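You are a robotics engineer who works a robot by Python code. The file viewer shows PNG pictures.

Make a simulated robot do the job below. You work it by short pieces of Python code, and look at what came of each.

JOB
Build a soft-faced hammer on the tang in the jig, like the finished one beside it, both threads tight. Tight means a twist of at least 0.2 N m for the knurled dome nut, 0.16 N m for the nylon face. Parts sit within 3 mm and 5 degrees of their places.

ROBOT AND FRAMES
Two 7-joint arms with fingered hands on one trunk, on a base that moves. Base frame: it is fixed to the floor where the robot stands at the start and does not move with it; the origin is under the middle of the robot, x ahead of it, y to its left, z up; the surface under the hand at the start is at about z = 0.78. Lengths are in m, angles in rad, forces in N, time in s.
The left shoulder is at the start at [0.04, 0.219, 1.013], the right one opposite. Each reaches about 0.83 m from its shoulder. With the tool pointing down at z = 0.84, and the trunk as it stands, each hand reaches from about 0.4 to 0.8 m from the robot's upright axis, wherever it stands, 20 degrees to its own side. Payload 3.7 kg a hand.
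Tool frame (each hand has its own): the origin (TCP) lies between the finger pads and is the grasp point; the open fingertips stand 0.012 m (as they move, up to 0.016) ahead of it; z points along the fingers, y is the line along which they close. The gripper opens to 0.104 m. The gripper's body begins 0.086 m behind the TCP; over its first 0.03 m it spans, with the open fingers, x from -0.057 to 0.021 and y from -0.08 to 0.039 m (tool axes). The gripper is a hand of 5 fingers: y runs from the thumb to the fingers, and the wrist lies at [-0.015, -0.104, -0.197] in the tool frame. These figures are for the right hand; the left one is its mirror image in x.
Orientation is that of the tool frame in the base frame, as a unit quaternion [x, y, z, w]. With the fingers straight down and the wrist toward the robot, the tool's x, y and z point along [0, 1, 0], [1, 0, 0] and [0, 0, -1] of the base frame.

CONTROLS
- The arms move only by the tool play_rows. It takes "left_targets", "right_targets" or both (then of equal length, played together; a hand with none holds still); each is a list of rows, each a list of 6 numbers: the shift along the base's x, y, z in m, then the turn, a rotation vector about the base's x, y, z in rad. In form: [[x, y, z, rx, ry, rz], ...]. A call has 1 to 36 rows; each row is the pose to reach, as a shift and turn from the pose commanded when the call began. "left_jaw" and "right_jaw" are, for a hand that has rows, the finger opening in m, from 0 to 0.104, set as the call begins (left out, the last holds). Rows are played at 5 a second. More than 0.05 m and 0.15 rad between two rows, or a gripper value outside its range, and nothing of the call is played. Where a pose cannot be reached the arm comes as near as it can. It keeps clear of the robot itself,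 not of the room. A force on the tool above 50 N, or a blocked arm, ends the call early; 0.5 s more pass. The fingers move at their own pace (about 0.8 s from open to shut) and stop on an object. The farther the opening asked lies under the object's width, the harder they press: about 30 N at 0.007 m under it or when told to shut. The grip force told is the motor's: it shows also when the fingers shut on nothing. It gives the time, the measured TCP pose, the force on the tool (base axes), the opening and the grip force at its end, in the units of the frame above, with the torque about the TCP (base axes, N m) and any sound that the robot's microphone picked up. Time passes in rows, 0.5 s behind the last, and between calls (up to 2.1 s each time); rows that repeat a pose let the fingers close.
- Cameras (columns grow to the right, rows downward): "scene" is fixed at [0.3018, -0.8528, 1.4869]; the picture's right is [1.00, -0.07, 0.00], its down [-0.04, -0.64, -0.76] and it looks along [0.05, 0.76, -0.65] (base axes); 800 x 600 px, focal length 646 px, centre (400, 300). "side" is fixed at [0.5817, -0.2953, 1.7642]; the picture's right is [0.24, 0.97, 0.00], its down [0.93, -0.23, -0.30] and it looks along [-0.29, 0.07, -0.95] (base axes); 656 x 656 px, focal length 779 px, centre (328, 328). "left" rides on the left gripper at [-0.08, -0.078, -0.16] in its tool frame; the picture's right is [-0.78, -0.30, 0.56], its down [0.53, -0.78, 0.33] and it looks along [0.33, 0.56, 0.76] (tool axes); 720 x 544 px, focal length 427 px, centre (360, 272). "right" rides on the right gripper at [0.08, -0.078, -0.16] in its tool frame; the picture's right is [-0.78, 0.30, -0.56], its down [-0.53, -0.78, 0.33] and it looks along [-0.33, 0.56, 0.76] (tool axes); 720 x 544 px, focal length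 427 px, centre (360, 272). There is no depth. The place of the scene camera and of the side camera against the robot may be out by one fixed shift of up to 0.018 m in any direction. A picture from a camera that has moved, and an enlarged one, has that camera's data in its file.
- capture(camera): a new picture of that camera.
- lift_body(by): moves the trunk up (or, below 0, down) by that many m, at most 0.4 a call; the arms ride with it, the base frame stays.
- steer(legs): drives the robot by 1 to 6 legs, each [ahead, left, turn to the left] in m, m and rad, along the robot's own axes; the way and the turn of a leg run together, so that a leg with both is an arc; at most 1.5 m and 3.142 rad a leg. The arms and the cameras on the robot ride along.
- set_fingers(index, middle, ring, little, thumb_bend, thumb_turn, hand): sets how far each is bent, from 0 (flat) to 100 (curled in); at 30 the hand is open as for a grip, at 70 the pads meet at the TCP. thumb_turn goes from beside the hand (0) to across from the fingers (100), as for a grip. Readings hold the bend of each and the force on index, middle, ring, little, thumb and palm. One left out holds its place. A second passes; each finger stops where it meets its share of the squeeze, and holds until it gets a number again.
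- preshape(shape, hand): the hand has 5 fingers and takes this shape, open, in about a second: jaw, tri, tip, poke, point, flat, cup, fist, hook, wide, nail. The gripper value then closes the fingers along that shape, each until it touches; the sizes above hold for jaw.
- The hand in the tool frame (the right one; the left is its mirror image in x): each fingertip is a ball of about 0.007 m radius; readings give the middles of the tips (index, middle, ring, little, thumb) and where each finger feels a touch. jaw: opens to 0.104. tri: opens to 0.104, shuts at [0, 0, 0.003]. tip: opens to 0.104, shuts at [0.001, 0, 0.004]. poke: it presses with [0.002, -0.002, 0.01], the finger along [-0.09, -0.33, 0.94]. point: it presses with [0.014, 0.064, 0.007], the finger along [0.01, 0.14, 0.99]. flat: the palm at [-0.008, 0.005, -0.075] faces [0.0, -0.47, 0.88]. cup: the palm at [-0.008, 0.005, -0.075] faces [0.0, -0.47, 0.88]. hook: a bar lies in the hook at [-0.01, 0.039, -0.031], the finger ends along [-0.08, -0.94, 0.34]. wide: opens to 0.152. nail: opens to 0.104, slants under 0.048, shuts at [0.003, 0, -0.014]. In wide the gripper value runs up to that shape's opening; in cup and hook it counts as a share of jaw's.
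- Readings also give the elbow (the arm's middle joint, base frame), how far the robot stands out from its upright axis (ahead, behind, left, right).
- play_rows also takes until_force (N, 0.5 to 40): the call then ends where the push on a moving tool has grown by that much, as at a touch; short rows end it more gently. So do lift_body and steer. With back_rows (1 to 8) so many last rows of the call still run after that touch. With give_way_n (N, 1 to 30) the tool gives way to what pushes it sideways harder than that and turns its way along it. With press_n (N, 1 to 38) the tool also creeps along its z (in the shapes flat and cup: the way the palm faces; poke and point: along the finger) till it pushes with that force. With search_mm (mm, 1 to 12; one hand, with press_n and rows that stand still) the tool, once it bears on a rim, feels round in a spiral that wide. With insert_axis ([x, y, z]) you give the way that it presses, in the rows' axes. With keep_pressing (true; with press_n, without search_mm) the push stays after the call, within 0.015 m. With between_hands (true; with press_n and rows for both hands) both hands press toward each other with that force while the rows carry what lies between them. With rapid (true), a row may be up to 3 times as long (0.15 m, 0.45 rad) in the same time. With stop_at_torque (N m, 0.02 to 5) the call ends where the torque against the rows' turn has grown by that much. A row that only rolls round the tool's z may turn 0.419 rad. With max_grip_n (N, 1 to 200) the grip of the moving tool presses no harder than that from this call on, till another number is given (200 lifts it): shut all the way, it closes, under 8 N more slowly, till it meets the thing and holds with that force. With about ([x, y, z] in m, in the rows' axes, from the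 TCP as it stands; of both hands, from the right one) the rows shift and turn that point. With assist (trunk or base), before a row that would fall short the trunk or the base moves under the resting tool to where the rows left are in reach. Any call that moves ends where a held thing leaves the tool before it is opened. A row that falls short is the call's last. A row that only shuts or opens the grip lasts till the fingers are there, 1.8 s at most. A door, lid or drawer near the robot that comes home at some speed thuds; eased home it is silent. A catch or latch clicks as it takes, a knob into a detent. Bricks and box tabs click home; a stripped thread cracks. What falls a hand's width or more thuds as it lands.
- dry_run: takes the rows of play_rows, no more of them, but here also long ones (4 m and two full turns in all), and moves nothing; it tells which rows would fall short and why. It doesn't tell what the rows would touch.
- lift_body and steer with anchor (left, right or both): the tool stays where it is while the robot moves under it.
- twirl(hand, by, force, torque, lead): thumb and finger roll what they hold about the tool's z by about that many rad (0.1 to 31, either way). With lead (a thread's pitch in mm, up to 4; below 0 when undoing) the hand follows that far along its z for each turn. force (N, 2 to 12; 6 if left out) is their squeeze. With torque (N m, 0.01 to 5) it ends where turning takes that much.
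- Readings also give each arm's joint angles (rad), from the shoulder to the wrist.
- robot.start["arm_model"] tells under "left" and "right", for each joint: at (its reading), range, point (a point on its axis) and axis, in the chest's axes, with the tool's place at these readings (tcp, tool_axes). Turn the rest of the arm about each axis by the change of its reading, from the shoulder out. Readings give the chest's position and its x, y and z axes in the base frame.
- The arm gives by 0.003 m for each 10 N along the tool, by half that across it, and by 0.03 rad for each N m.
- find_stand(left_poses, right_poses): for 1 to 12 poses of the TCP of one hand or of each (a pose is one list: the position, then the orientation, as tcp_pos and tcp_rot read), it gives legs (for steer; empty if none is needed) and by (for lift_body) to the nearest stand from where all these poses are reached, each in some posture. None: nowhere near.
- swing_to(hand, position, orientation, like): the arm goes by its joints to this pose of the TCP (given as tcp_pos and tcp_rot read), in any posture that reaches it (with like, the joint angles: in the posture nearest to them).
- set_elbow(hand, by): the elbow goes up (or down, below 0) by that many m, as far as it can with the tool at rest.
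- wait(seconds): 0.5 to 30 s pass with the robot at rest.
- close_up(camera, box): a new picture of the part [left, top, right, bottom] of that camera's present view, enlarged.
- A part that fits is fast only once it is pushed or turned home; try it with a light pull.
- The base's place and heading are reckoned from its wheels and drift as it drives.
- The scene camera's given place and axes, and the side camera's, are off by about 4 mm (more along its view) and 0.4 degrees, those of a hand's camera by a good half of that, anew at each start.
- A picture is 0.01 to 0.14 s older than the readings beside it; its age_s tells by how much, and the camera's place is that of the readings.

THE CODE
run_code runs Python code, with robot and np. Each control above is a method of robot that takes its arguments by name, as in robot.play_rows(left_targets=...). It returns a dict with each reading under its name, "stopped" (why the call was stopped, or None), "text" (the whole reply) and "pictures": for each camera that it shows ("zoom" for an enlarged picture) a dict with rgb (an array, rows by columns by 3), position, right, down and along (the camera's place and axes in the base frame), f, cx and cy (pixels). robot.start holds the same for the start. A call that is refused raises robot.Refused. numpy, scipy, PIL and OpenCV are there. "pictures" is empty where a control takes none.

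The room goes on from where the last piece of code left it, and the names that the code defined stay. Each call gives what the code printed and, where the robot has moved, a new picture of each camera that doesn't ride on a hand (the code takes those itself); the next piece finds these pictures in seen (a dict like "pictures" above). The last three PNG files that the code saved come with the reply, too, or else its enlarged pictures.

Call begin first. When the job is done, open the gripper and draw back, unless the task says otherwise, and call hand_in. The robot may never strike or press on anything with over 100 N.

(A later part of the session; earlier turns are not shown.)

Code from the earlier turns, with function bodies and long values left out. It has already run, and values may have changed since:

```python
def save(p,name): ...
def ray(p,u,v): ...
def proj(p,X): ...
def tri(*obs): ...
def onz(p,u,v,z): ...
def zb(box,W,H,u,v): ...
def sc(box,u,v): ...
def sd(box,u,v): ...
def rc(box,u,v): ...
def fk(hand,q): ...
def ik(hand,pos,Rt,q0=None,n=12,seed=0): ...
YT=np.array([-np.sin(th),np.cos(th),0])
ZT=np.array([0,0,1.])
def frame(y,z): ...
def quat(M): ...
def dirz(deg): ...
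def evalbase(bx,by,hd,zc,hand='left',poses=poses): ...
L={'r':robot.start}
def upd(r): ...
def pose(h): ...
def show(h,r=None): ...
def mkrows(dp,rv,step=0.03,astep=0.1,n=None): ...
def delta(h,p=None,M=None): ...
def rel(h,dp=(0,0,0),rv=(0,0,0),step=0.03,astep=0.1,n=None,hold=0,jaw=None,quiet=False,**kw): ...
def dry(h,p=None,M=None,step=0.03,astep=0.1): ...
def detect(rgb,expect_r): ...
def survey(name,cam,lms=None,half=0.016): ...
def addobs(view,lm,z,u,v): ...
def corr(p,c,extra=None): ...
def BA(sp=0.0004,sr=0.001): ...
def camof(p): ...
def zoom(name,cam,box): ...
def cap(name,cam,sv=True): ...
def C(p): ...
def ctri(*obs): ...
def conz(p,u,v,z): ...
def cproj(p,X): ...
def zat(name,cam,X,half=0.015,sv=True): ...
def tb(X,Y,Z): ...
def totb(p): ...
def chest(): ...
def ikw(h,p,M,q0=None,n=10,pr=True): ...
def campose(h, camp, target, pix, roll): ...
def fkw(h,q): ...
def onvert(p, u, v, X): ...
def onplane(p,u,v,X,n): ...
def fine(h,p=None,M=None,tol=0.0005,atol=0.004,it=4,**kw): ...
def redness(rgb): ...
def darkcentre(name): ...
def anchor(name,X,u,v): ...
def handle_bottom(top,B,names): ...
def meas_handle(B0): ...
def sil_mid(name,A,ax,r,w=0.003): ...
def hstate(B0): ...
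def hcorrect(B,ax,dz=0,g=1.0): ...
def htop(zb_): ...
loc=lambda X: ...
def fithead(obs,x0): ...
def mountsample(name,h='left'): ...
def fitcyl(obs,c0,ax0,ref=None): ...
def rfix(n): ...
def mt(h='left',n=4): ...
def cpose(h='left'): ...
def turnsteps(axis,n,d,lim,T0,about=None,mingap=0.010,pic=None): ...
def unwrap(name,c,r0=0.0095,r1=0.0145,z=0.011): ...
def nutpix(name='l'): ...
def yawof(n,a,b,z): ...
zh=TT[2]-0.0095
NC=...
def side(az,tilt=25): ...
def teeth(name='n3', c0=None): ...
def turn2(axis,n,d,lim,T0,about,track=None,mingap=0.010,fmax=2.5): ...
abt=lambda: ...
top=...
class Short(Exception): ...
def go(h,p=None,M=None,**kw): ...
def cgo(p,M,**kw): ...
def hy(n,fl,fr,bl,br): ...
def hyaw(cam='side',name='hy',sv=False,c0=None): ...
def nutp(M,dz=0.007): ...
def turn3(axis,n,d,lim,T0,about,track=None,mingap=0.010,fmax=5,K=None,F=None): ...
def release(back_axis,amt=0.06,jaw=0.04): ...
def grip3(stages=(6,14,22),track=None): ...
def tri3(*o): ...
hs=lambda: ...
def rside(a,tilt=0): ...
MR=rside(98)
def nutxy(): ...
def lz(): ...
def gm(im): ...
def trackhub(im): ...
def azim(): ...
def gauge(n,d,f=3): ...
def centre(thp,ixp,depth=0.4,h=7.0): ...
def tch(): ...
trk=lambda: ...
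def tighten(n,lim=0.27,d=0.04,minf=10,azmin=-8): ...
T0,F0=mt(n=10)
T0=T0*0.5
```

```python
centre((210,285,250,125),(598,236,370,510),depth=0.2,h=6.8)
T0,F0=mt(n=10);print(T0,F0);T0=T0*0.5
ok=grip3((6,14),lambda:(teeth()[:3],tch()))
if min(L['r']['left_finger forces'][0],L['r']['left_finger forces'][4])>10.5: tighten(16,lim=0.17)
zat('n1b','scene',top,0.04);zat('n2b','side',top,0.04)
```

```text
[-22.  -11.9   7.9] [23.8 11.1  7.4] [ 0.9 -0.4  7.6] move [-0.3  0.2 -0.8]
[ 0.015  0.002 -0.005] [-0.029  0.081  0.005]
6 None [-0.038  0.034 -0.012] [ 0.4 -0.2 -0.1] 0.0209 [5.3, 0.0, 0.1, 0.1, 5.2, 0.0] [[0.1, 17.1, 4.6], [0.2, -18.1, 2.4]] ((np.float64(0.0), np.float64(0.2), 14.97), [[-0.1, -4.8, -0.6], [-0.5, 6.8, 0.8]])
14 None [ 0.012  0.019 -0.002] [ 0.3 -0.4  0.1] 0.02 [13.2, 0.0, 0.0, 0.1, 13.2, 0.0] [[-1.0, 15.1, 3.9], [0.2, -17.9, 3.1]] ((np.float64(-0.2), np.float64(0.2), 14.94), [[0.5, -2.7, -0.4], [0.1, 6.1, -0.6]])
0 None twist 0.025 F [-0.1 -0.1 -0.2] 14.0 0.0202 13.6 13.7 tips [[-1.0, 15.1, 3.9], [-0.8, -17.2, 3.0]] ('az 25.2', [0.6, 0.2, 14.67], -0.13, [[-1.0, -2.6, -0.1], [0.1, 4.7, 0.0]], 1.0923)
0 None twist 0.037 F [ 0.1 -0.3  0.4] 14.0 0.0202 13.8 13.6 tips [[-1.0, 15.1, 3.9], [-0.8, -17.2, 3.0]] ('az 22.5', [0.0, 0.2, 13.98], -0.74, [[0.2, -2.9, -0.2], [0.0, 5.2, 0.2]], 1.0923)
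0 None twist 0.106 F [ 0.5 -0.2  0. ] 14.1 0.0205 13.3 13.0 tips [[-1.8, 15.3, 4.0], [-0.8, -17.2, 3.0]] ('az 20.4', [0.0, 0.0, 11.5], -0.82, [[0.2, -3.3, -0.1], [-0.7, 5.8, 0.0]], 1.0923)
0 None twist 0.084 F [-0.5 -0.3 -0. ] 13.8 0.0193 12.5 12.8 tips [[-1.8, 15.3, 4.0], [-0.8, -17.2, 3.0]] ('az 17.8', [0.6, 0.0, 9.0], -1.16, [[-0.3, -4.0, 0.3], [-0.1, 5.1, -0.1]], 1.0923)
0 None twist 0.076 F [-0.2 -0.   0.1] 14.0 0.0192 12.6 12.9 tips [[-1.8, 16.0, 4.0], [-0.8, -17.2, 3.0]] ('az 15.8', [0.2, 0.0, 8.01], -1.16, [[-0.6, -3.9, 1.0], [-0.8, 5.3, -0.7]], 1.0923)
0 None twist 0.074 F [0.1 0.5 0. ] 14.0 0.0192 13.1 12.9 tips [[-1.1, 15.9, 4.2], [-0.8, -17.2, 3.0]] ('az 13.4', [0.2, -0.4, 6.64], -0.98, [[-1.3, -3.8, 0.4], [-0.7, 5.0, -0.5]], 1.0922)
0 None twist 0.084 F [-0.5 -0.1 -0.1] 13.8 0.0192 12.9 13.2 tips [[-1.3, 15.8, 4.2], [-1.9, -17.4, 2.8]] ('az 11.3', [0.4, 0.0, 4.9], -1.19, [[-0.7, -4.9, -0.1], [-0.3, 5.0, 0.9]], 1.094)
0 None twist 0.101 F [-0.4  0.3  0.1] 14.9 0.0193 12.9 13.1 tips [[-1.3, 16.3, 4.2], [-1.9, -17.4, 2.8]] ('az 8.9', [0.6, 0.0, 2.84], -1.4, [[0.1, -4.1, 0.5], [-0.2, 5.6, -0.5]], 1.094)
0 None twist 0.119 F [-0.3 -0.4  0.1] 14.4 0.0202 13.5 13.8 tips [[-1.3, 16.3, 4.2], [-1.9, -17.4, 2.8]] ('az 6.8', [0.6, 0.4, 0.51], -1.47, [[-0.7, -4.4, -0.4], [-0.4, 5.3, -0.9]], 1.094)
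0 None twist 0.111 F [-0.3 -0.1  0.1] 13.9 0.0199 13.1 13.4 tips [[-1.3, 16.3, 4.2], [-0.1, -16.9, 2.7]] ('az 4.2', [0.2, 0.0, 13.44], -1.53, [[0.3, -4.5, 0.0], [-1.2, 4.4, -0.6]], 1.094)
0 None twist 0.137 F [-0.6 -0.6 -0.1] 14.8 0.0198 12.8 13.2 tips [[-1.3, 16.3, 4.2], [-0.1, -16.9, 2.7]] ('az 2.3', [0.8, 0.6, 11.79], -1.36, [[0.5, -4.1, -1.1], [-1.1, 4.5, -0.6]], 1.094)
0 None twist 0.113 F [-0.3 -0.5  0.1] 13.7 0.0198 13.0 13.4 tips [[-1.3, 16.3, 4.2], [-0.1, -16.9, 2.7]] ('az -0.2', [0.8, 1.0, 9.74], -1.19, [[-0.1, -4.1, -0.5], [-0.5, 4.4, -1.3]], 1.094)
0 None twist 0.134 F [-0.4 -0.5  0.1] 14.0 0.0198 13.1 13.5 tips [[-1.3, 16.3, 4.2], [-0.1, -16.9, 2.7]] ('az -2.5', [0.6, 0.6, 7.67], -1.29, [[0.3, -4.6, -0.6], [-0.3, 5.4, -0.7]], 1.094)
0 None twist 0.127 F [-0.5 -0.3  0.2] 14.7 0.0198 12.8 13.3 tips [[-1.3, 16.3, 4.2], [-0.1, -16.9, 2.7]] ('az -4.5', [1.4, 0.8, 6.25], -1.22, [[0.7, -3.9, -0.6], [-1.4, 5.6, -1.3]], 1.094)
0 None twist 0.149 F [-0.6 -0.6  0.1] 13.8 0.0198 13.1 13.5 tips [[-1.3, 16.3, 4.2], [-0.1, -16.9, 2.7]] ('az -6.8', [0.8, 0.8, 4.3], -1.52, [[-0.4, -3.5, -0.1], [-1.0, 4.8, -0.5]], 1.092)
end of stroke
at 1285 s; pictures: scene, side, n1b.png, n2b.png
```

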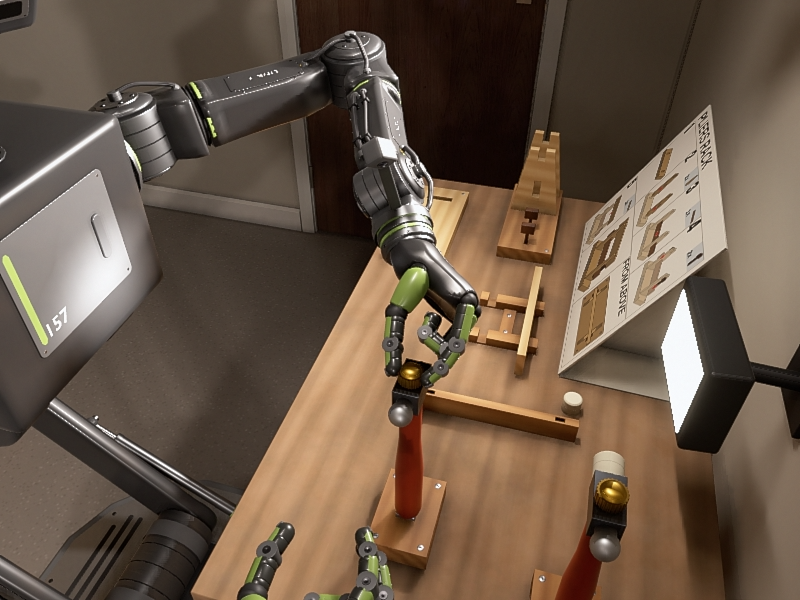

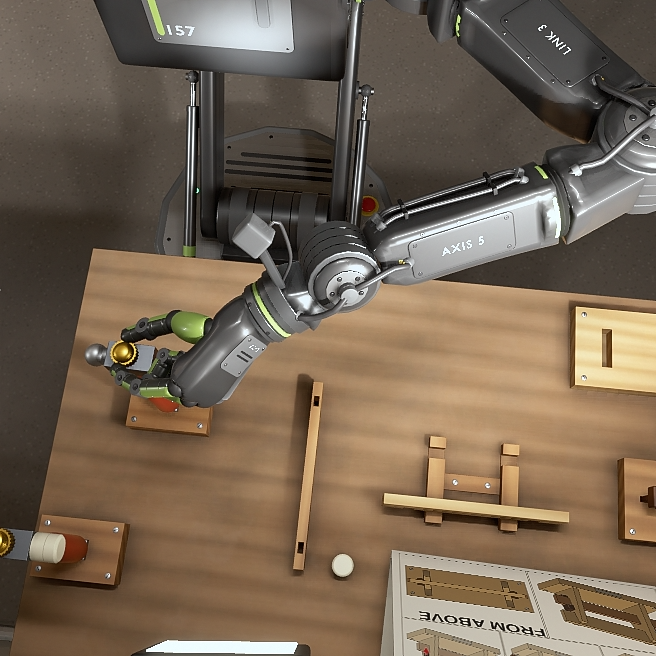

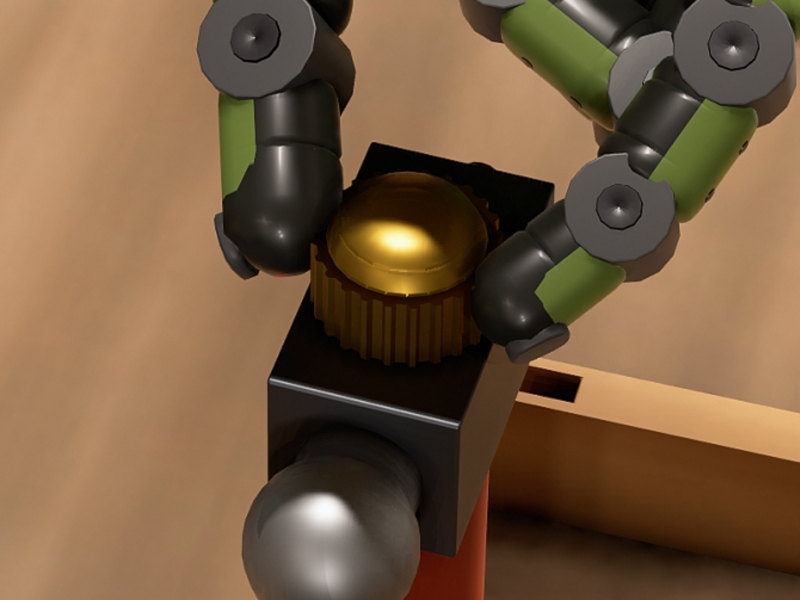

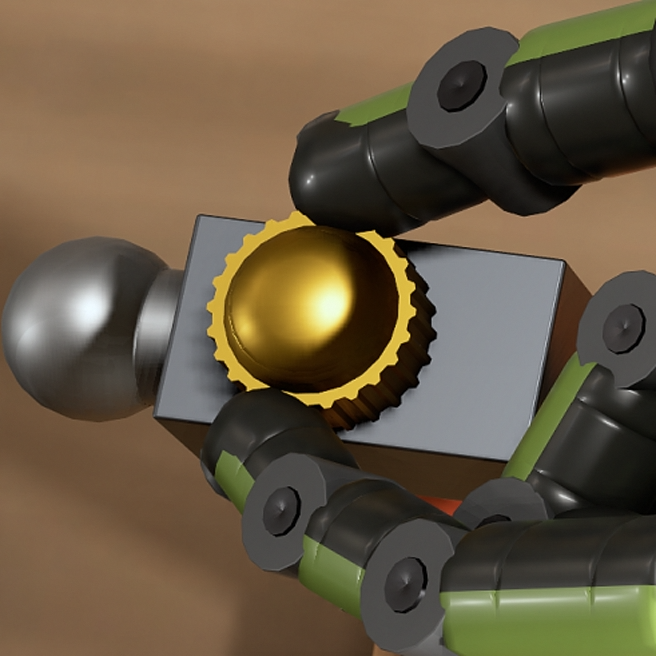

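```python
release(ZT,0.08,jaw=0.036)
print(teeth(),hyaw('side'))
rel('left',[0,0,0.0015],ZT*np.radians(29.5-azim()),astep=0.06,hold=1,about=list(map(float,abt())))
print(azim(),teeth(),hyaw('side'),L['r']['chest position'])
zat('n1b','scene',top,0.04);zat('n2b','side',top,0.04)
```

```text
left t 1289.9 stop: None | pos [ 0.343  -0.433   1.0361] rot [0.7, 0.468, -0.449, 0.297] F [-0.3, -0.1, 0.0] Tq [0.0, 0.02, 0.01] gap 0.0344 grip 0.0 ff [0.0, 0.0, 0.1, 0.0, 0.0, 0.0] q [1.651, 0.771, -1.616, 2.019, 0.894, -0.449, 2.093] elb [0.3007, 0.0746, 1.1102]
(np.float64(0.2), np.float64(0.0), 5.09, np.float64(0.289)) ([0.33, 0.08, -1.02], 17.3)
left t 1292.6 stop: None | pos [ 0.3418 -0.4319  1.0369] rot [0.545, 0.644, -0.348, 0.408] F [-0.3, -0.1, -0.4] Tq [0.03, -0.01, -0.02] gap 0.0344 grip 0.1 ff [0.1, 0.0, 0.0, 0.0, 0.0, 0.1] q [1.491, 0.546, -1.443, 2.244, 0.379, -1.375, 2.679] elb [0.3241, 0.0049, 1.0799]
29.297426185866033 (np.float64(0.2), np.float64(0.0), 5.09, np.float64(0.29)) ([0.33, 0.07, -1.02], 16.5) [-0.102, -0.2354, 1.0965]
at 1293 s; pictures: scene, side, n1b.png, n2b.png
```

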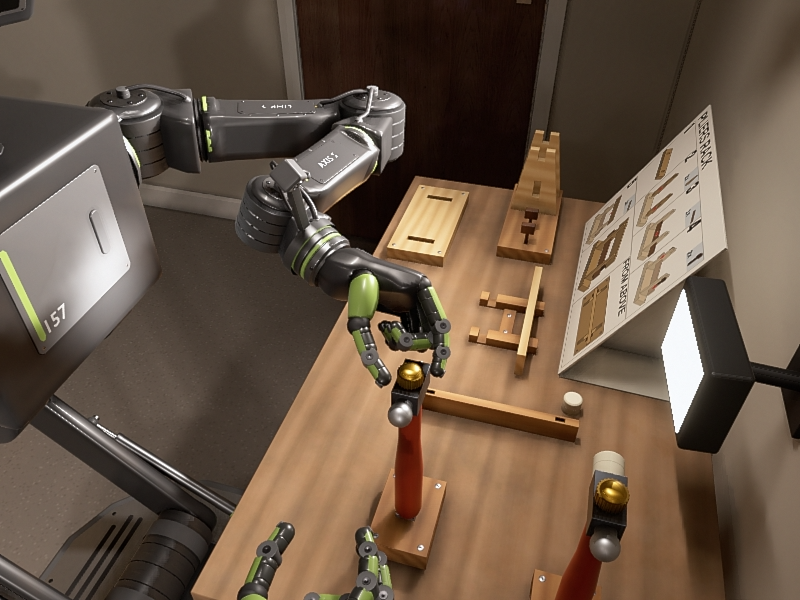

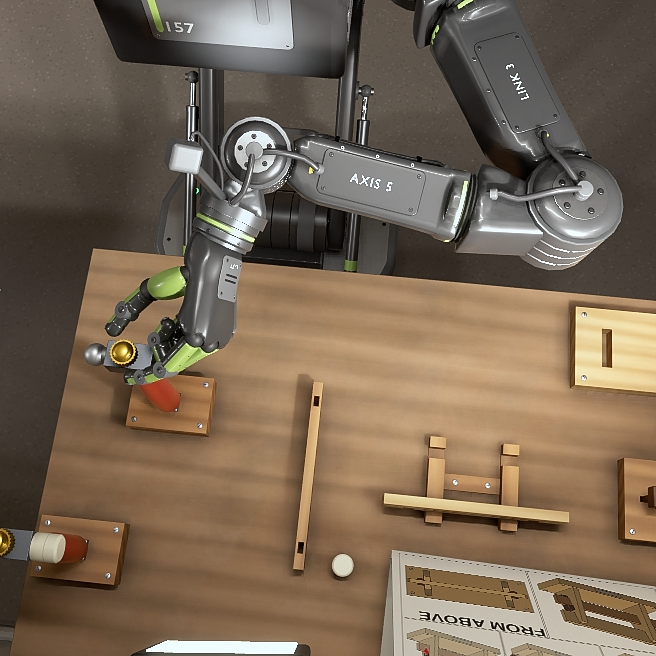

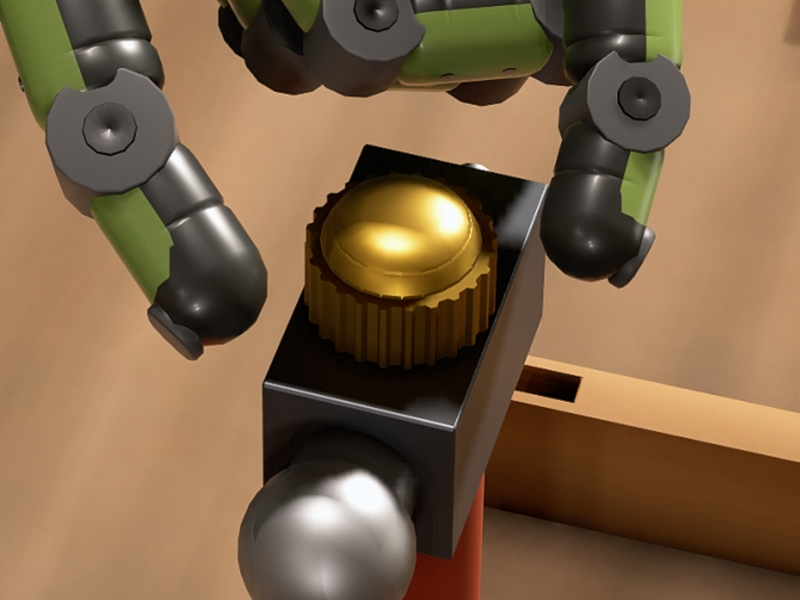

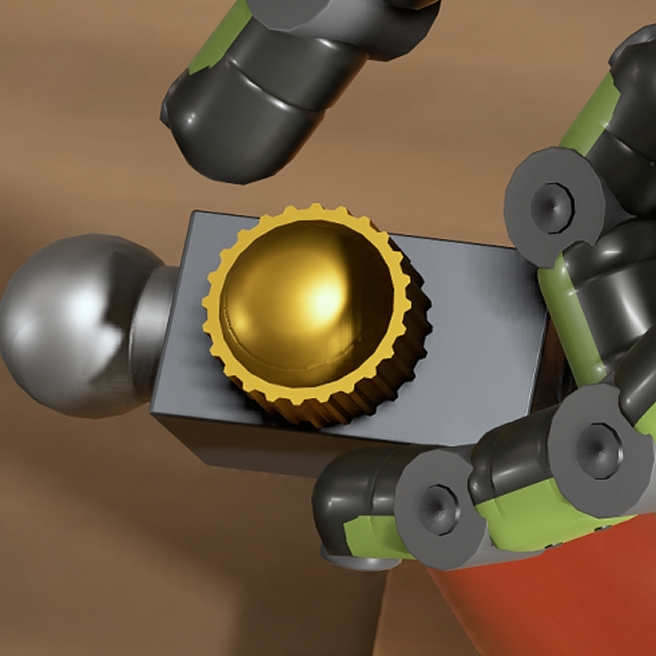

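```python
centre((209,286,234,123),(592,229,370,503),depth=0.2,h=6.9)
T0,F0=mt(n=10);print(T0,F0);T0=T0*0.3
ok=grip3((6,12,18),lambda:(teeth()[:3],tch()))
if min(L['r']['left_finger forces'][0],L['r']['left_finger forces'][4])>14.5: tighten(7,lim=0.19,minf=13)
zat('n1b','scene',top,0.04);zat('n2b','side',top,0.04)
```

```text
[-21.7 -13.4   9.3] [23.  11.2  8.4] [ 0.7 -1.1  8.8] move [-0.1  0.9 -1.9]
[-0.002 -0.001  0.   ] [-0.025  0.034 -0.01 ]
6 None [0.001 0.    0.01 ] [ 0.3 -0.  -0.1] 0.0179 [6.6, 0.0, 0.0, 0.0, 6.3, 0.1] [[0.1, 16.1, 4.6], [-0.8, -18.6, 3.0]] ((np.float64(-0.6), np.float64(-0.2), 5.15), [[0.0, -5.3, 0.2], [0.6, 6.1, 0.7]])
12 None [ 0.001 -0.035  0.035] [ 0.4 -0.  -0.2] 0.0167 [12.7, 0.0, 0.0, 0.0, 12.1, 0.1] [[0.1, 16.1, 4.6], [-0.4, -18.5, 3.2]] ((np.float64(-0.2), np.float64(0.0), 4.88), [[-0.3, -4.7, 0.4], [-0.2, 5.6, -0.1]])
18 None [ 0.021 -0.02   0.055] [ 0.3  0.3 -0. ] 0.0156 [18.5, 0.0, 0.0, 0.1, 18.0, 0.0] [[-0.4, 15.4, 3.8], [-0.4, -18.5, 3.2]] ((np.float64(-0.4), np.float64(-0.2), 4.99), [[0.6, -3.5, 0.2], [0.6, 6.0, -1.1]])
0 None twist 0.081 F [ 0.4  0.3 -0.2] 18.0 0.0156 18.5 18.1 tips [[-0.4, 15.4, 3.8], [-1.5, -17.7, 2.5]] ('az 27.4', [-0.2, -0.2, 4.73], -1.26, [[-0.9, -4.2, 0.9], [0.4, 5.2, 0.9]], 1.0965)
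0 None twist 0.103 F [ 0.6  0.4 -0.1] 18.3 0.0156 18.9 18.2 tips [[-0.4, 15.4, 3.8], [-1.5, -17.7, 2.5]] ('az 25.1', [-0.4, -0.2, 4.41], -1.53, [[-0.7, -5.3, 1.3], [0.6, 3.8, 1.0]], 1.0965)
0 None twist 0.176 F [0.5 0.2 0.1] 18.0 0.0156 19.2 18.5 tips [[-0.4, 15.4, 3.8], [-1.5, -17.7, 2.5]] ('az 23.1', [-0.6, -0.2, 3.92], -1.64, [[-0.5, -4.3, 0.9], [0.4, 4.0, -1.0]], 1.0965)
0 None twist 0.163 F [0.4 0.6 0. ] 18.0 0.0156 19.1 18.1 tips [[-0.4, 15.4, 3.8], [-0.9, -18.7, 3.9]] ('az 20.7', [-0.2, -1.0, 3.84], -1.69, [[-0.6, -4.1, 0.8], [-0.2, 5.0, -0.9]], 1.0965)
0 None twist 0.000 F [-0.2  0.5  0.8] 8.4 0.014 8.3 7.4 tips [[0.8, 15.2, 4.4], [-0.2, -16.3, 3.2]] ('az 18.2', [-4.0, -0.8, 13.34], -0.06, [[-1.0, -4.5, 1.7], [-0.1, 3.9, 1.3]], 1.0965)
halt
at 1323 s; pictures: scene, side, n1b.png, n2b.png
```

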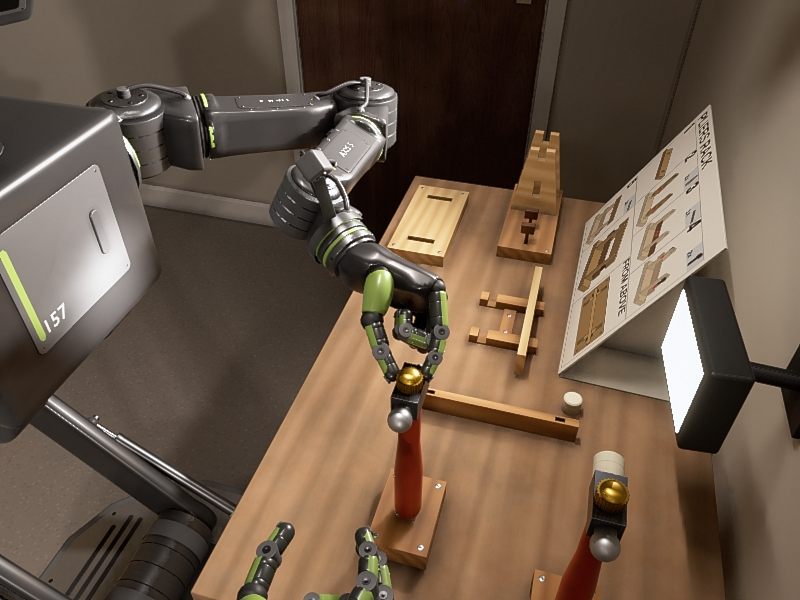

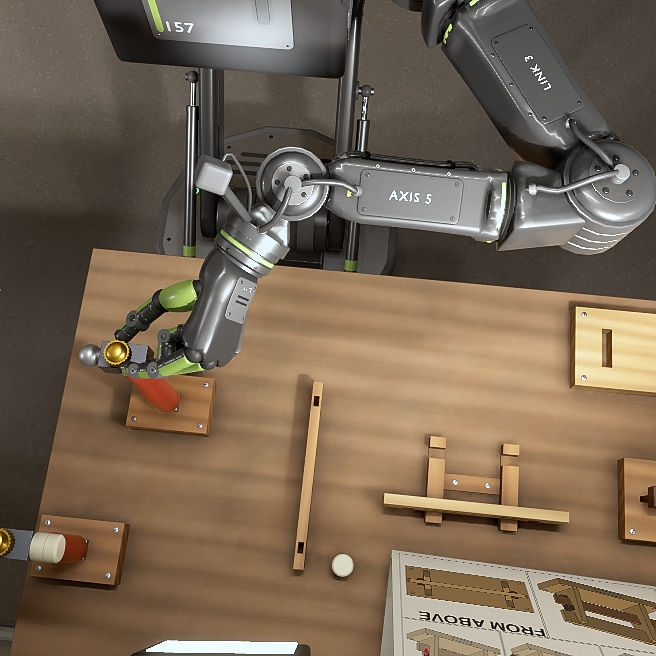

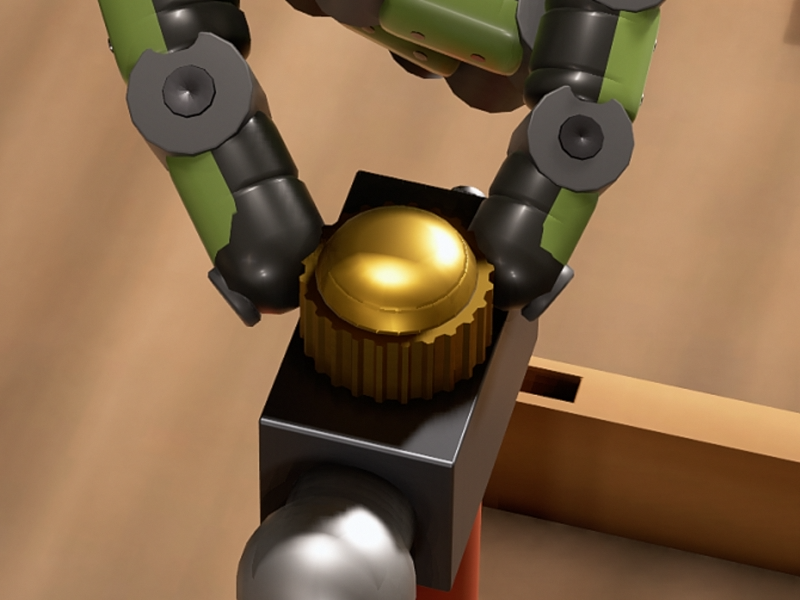

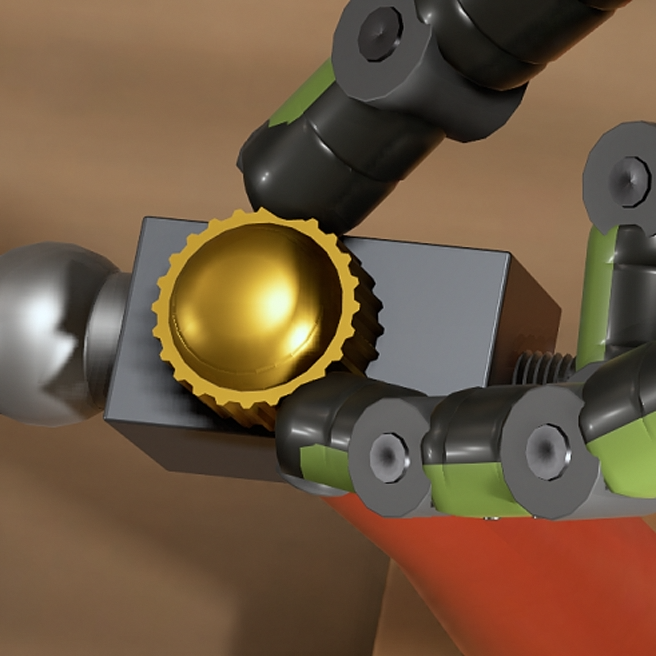

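```python
c=conz('n2b',257,307,zh+0.011);dd=totb(c-NC)*1000;print(np.round(dd,1))
rel('left',tb(0.2-dd[0],-dd[1],0)/1000,n=6,hold=1,quiet=True)
rel('left',hold=5,n=1,jaw=0.0,max_grip_n=4,quiet=True)
rel('left',[0,0,0.0005],hold=5,n=1,jaw=0.038)
print(teeth(),hyaw('side'),hyaw('scene'))
M=side(20);go('left',nutp(M)-M[:,2]*0.035+[0,0,0.01],M,step=0.01,astep=0.06)
HB=np.array([NC[0],NC[1],0.971])+tb(0.0003,0,0)
rel('right',hold=5,n=1,jaw=0.005,max_grip_n=30,quiet=True)
go('right',HB-MR[:,2]*0.09,MR,step=0.02)
go('right',HB-MR[:,2]*0.030,MR,step=0.006,until_force=2)
print(L['r']['right_fingertips'],teeth(),hyaw('side'))
zat('n1b','scene',HB,0.06);zat('n2b','side',HB-YT*0.02,0.06);zat('n3b','right',HB,0.05)
```

```text
[ 1.3 -5.8 11. ]
left t 1328.0 stop: None | pos [ 0.3432 -0.4261  1.0377] rot [0.604, 0.589, -0.387, 0.372] F [0.7, -0.3, -0.1] Tq [-0.02, 0.04, -0.01] gap 0.0389 grip 0.1 ff [0.0, 0.1, 0.1, 0.1, 0.1, 0.1] q [1.473, 0.686, -1.424, 2.222, 0.466, -1.052, 2.52] elb [0.3097, 0.0465, 1.0763]
(np.float64(0.0), np.float64(0.2), 5.71, np.float64(0.282)) ([0.15, 0.13, -0.07], 20.1) ([0.3, -0.02, -0.28], 21.0)
left t 1329.2 stop: None | pos [ 0.3429 -0.3996  1.0601] rot [0.596, 0.594, -0.383, 0.381] F [0.2, 0.2, -1.0] Tq [0.0, 0.0, 0.0] gap 0.0389 grip 0.1 ff [0.1, 0.1, 0.0, 0.0, 0.0, 0.0] q [1.517, 0.763, -1.395, 2.292, 0.527, -1.08, 2.52] elb [0.3042, 0.071, 1.091]
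right t 1333.6 stop: None | pos [ 0.3235 -0.5245  0.9718] rot [0.547, 0.446, 0.55, -0.447] F [-0.5, 0.3, 0.3] Tq [-0.03, 0.01, 0.02] gap 0.0042 grip 0.1 ff [0.1, 0.0, 0.0, 0.0, 0.0, 0.0] q [-1.117, 2.395, 0.337, 1.74, 1.356, 0.991, 1.885] elb [-0.0031, -0.7311, 1.1901]
right t 1336.4 stop: None | pos [ 0.3367 -0.463   0.97  ] rot [0.551, 0.445, 0.551, -0.442] F [-0.4, 0.8, 0.4] Tq [-0.02, 0.0, 0.01] gap 0.0042 grip 0.1 ff [0.0, 0.0, 0.0, 0.1, 0.0, 0.0] q [-1.155, 2.47, 0.442, 1.845, 1.55, 0.899, 1.688] elb [0.0217, -0.7144, 1.1819]
[[0.0076, 0.0099, 0.004], [-0.0092, 0.0095, 0.0043], [-0.0258, -0.0061, -0.057], [-0.0369, -0.0081, -0.0619], [-0.001, -0.0102, 0.0033]] (np.float64(0.0), np.float64(0.0), 5.72, np.float64(0.283)) ([0.14, 0.16, -0.08], 17.9)
at 1336 s; pictures: scene, side, n1b.png, n2b.png, n3b.png
```

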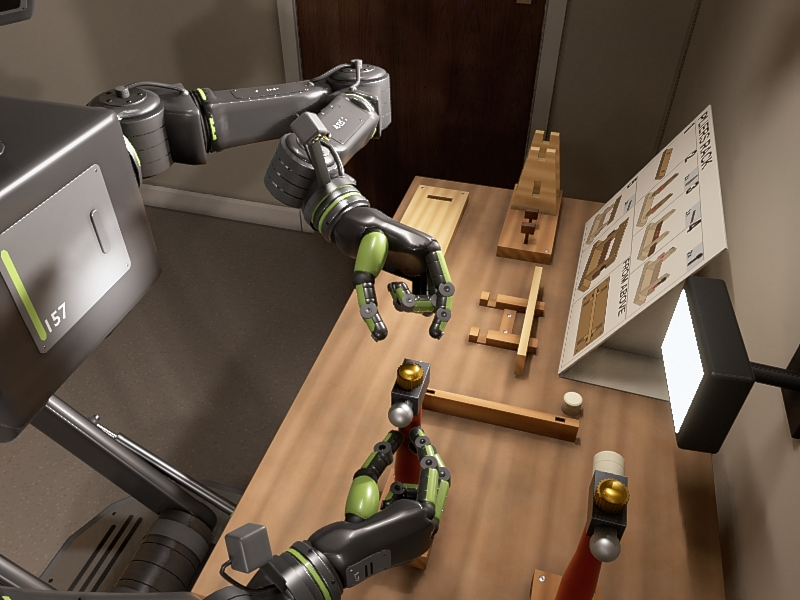

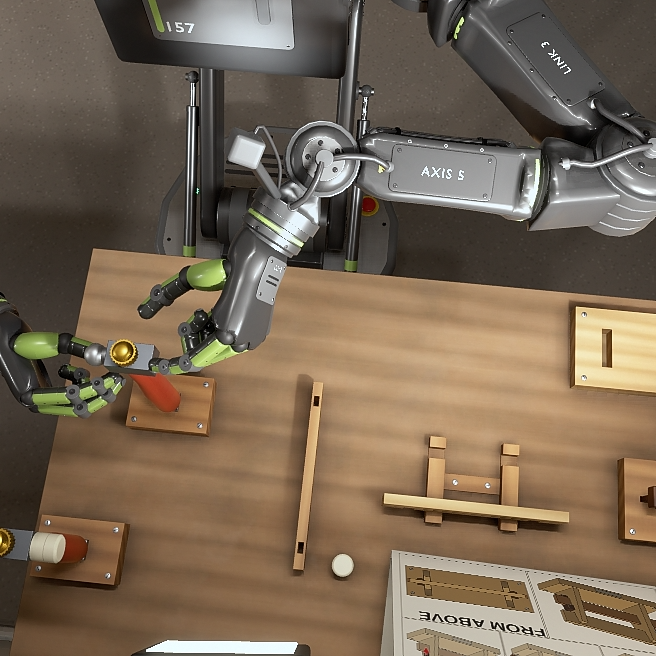

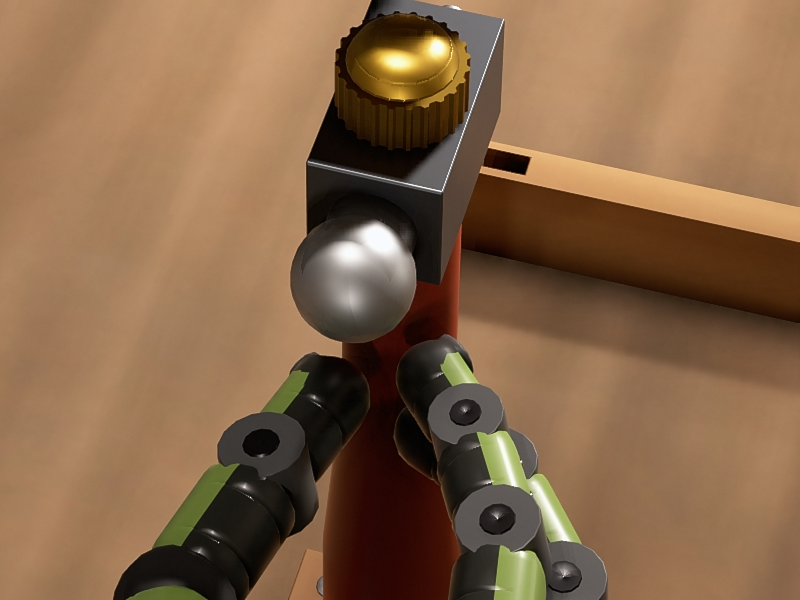

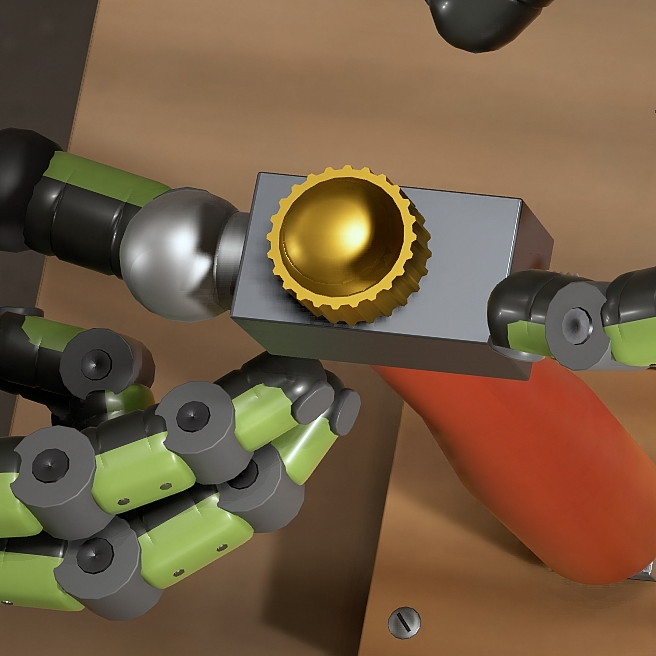

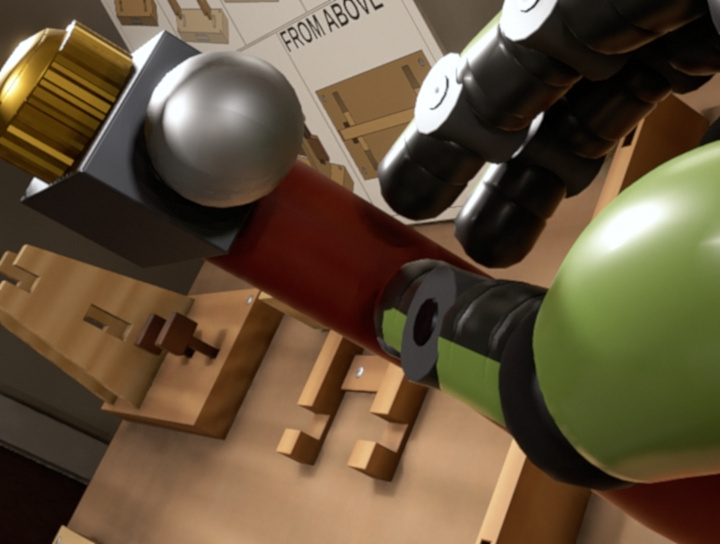

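```python
ix=tri3(('n1b',432,372),('n2b',290,385));print(np.round(totb(ix-HB)*1000,1))
th=conz('n1b',332,388,ix[2]-0.0083);print(np.round(totb(th-HB)*1000,1))
m_=totb((ix+th)/2-HB)*1000;print(m_)
tg=-totb(MR[:,2])*17.5
rel('right',tb(tg[0]-m_[0],tg[1]-m_[1],0)/1000,n=4,hold=1)
print(teeth())
for i in range(6):
    c=teeth()
    if c[1]>0.45 or abs(c[0])>0.9: break
    r=rel('right',MR[:,2]*0.0007,n=2,hold=1,quiet=True);print(i,teeth(),r['right_finger forces'],r['right_tcp_pos'])
zat('n1b','scene',HB,0.06);zat('n2b','side',HB-YT*0.02,0.06);zat('n3b','right',HB,0.05)
```

```text
[ 12.7 -22.2   8.9]
[ -6.6 -24.8   0.6]
[  3.0704 -23.517    4.7311]
right t 1337.5 stop: None | pos [ 0.3382 -0.4574  0.9688] rot [0.551, 0.445, 0.55, -0.443] F [0.4, 0.1, 0.2] Tq [0.0, 0.02, 0.0] gap 0.0042 grip 0.1 ff [0.0, 0.1, 0.0, 0.1, 0.1, 0.1] q [-1.164, 2.478, 0.454, 1.847, 1.566, 0.894, 1.674] elb [0.0243, -0.7132, 1.1824]
(np.float64(0.0), np.float64(0.0), 5.72, np.float64(0.285))
0 (np.float64(0.0), np.float64(0.0), 5.7, np.float64(0.284)) [0.0, 0.0, 0.0, 0.0, 0.0, 0.0] [0.3383, -0.4568, 0.9709]
1 (np.float64(0.0), np.float64(0.0), 5.71, np.float64(0.284)) [0.0, 0.1, 0.0, 0.1, 0.0, 0.0] [0.3383, -0.4569, 0.9709]
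2 (np.float64(0.0), np.float64(0.0), 5.72, np.float64(0.285)) [0.1, 0.1, 0.0, 0.0, 0.0, 0.0] [0.3376, -0.4565, 0.9703]
3 (np.float64(-0.2), np.float64(0.4), 5.73, np.float64(0.294)) [0.0, 0.3, 0.0, 0.0, 0.0, 0.1] [0.3385, -0.4555, 0.9711]
4 (np.float64(-0.2), np.float64(0.4), 5.8, np.float64(0.284)) [0.1, 0.3, 0.0, 0.0, 0.0, 0.0] [0.3384, -0.4553, 0.9711]
5 (np.float64(-0.4), np.float64(0.6), 5.82, np.float64(0.288)) [0.0, 0.4, 0.0, 0.1, 0.1, 0.0] [0.3384, -0.455, 0.9708]
at 1342 s; pictures: scene, side, n1b.png, n2b.png, n3b.png
```

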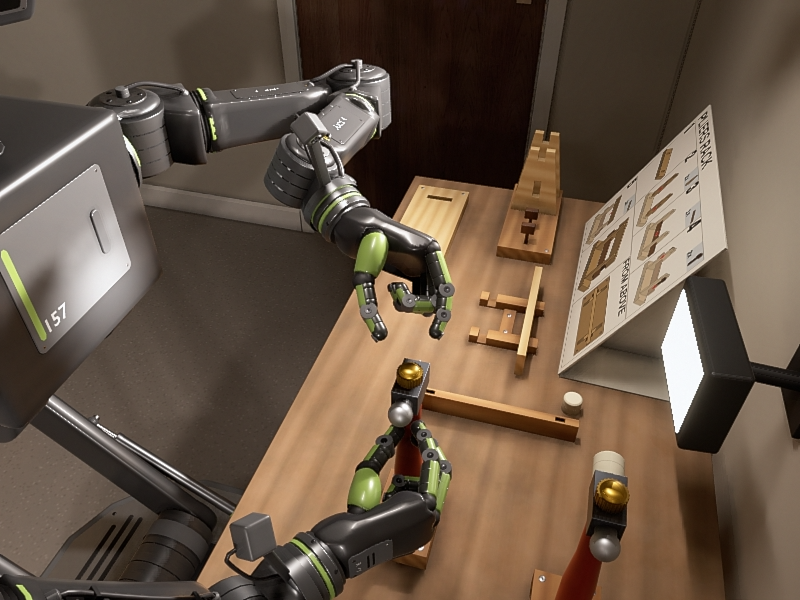

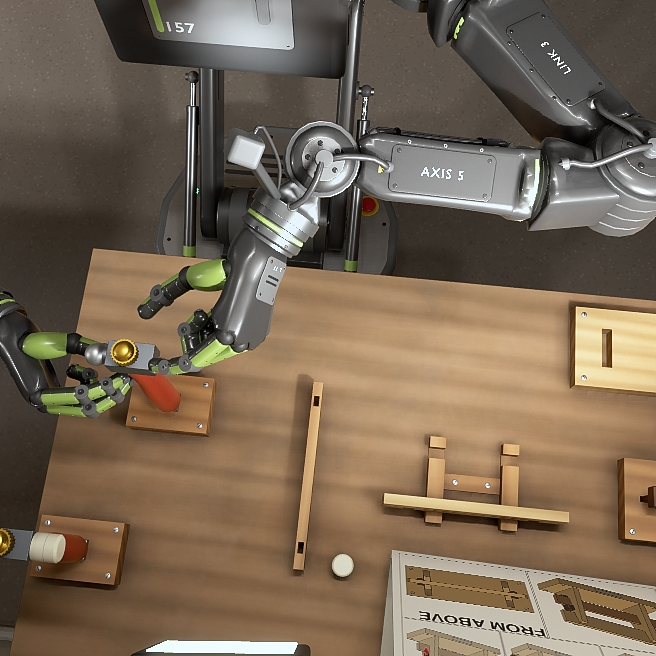

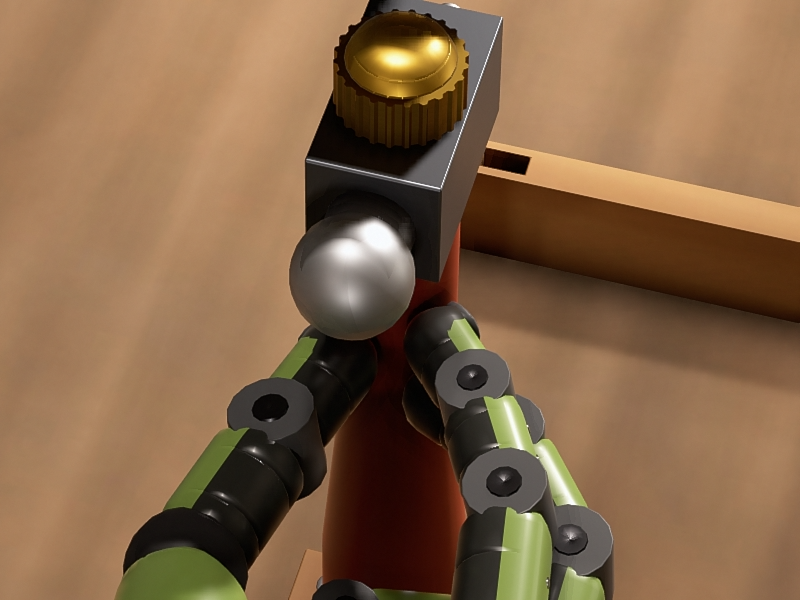

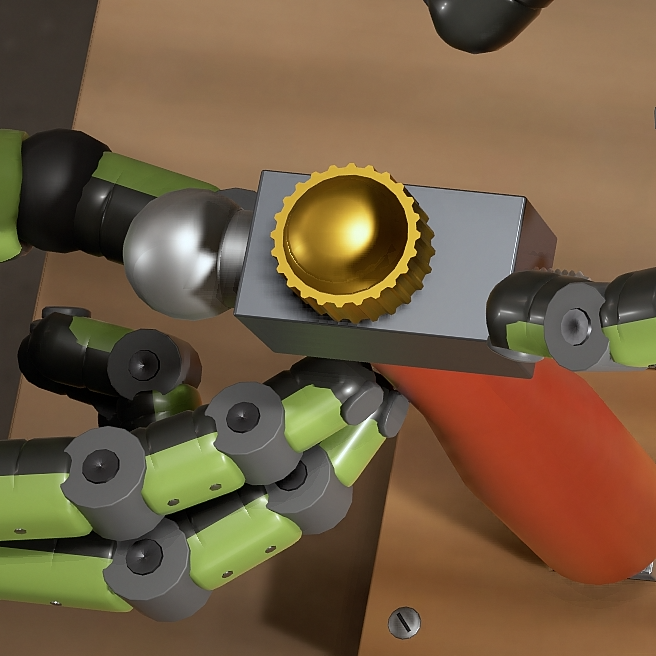

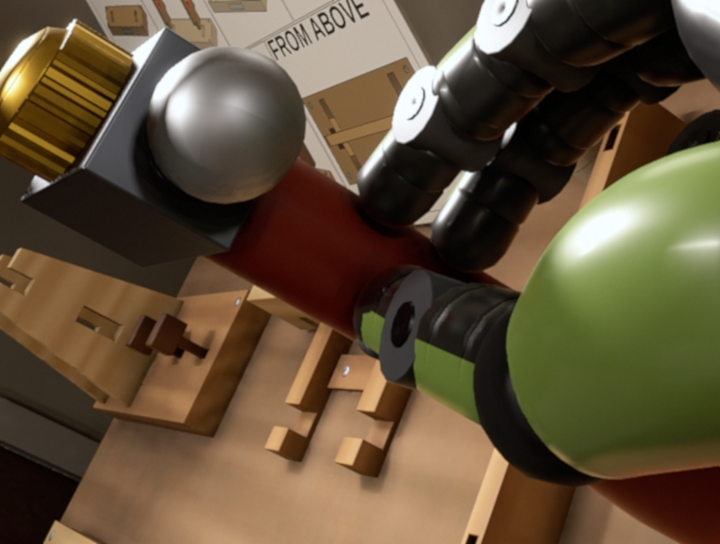

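```python
rel('right',MR[:,2]*0.0008+tb(0.0004,0,0),n=2,hold=1,quiet=True)
M=side(29)
cgo(nutp(M)-M[:,2]*0.02+[0,0,0.004],M,step=0.01,astep=0.06)
cgo(nutp(M)+[0,0,0.001],M,step=0.005,until_force=3)
print(azim(),teeth(),hyaw('side'),L['r']['chest position'],L['r']['right_finger forces'])
zat('n1b','scene',top,0.04);zat('n2b','side',top,0.04)
```

```text
left t 1343.9 stop: None | pos [ 0.3386 -0.4139  1.0491] rot [0.549, 0.642, -0.346, 0.408] F [-0.1, -0.8, -0.8] Tq [0.01, 0.02, 0.02] gap 0.0389 grip 0.1 ff [0.1, 0.0, 0.1, 0.0, 0.0, 0.0] q [1.529, 0.607, -1.429, 2.304, 0.428, -1.375, 2.672] elb [0.3187, 0.0221, 1.0886]
  cerr [ 0.8 -0.2 -0.7] [-0.0061  0.0009 -0.0005]
left t 1345.4 stop: None | pos [ 0.3424 -0.4312  1.037 ] rot [0.549, 0.642, -0.347, 0.408] F [0.0, -0.1, 0.5] Tq [0.05, -0.01, -0.02] gap 0.0389 grip 0.1 ff [0.0, 0.0, 0.0, 0.0, 0.0, 0.1] q [1.497, 0.552, -1.449, 2.244, 0.38, -1.367, 2.672] elb [0.3202, 0.0055, 1.0766]
  cerr [-1.5 -0.2 -0.2] [-0.0052  0.0014  0.0008]
29.084079609445403 (np.float64(-0.2), np.float64(2.8), 5.9, np.float64(0.29)) ([-0.15, 2.71, 0.03], 17.7) [-0.1022, -0.2363, 1.0959] [0.1, 0.3, 0.0, 0.0, 0.1, 0.0]
at 1345 s; pictures: scene, side, n1b.png, n2b.png
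```

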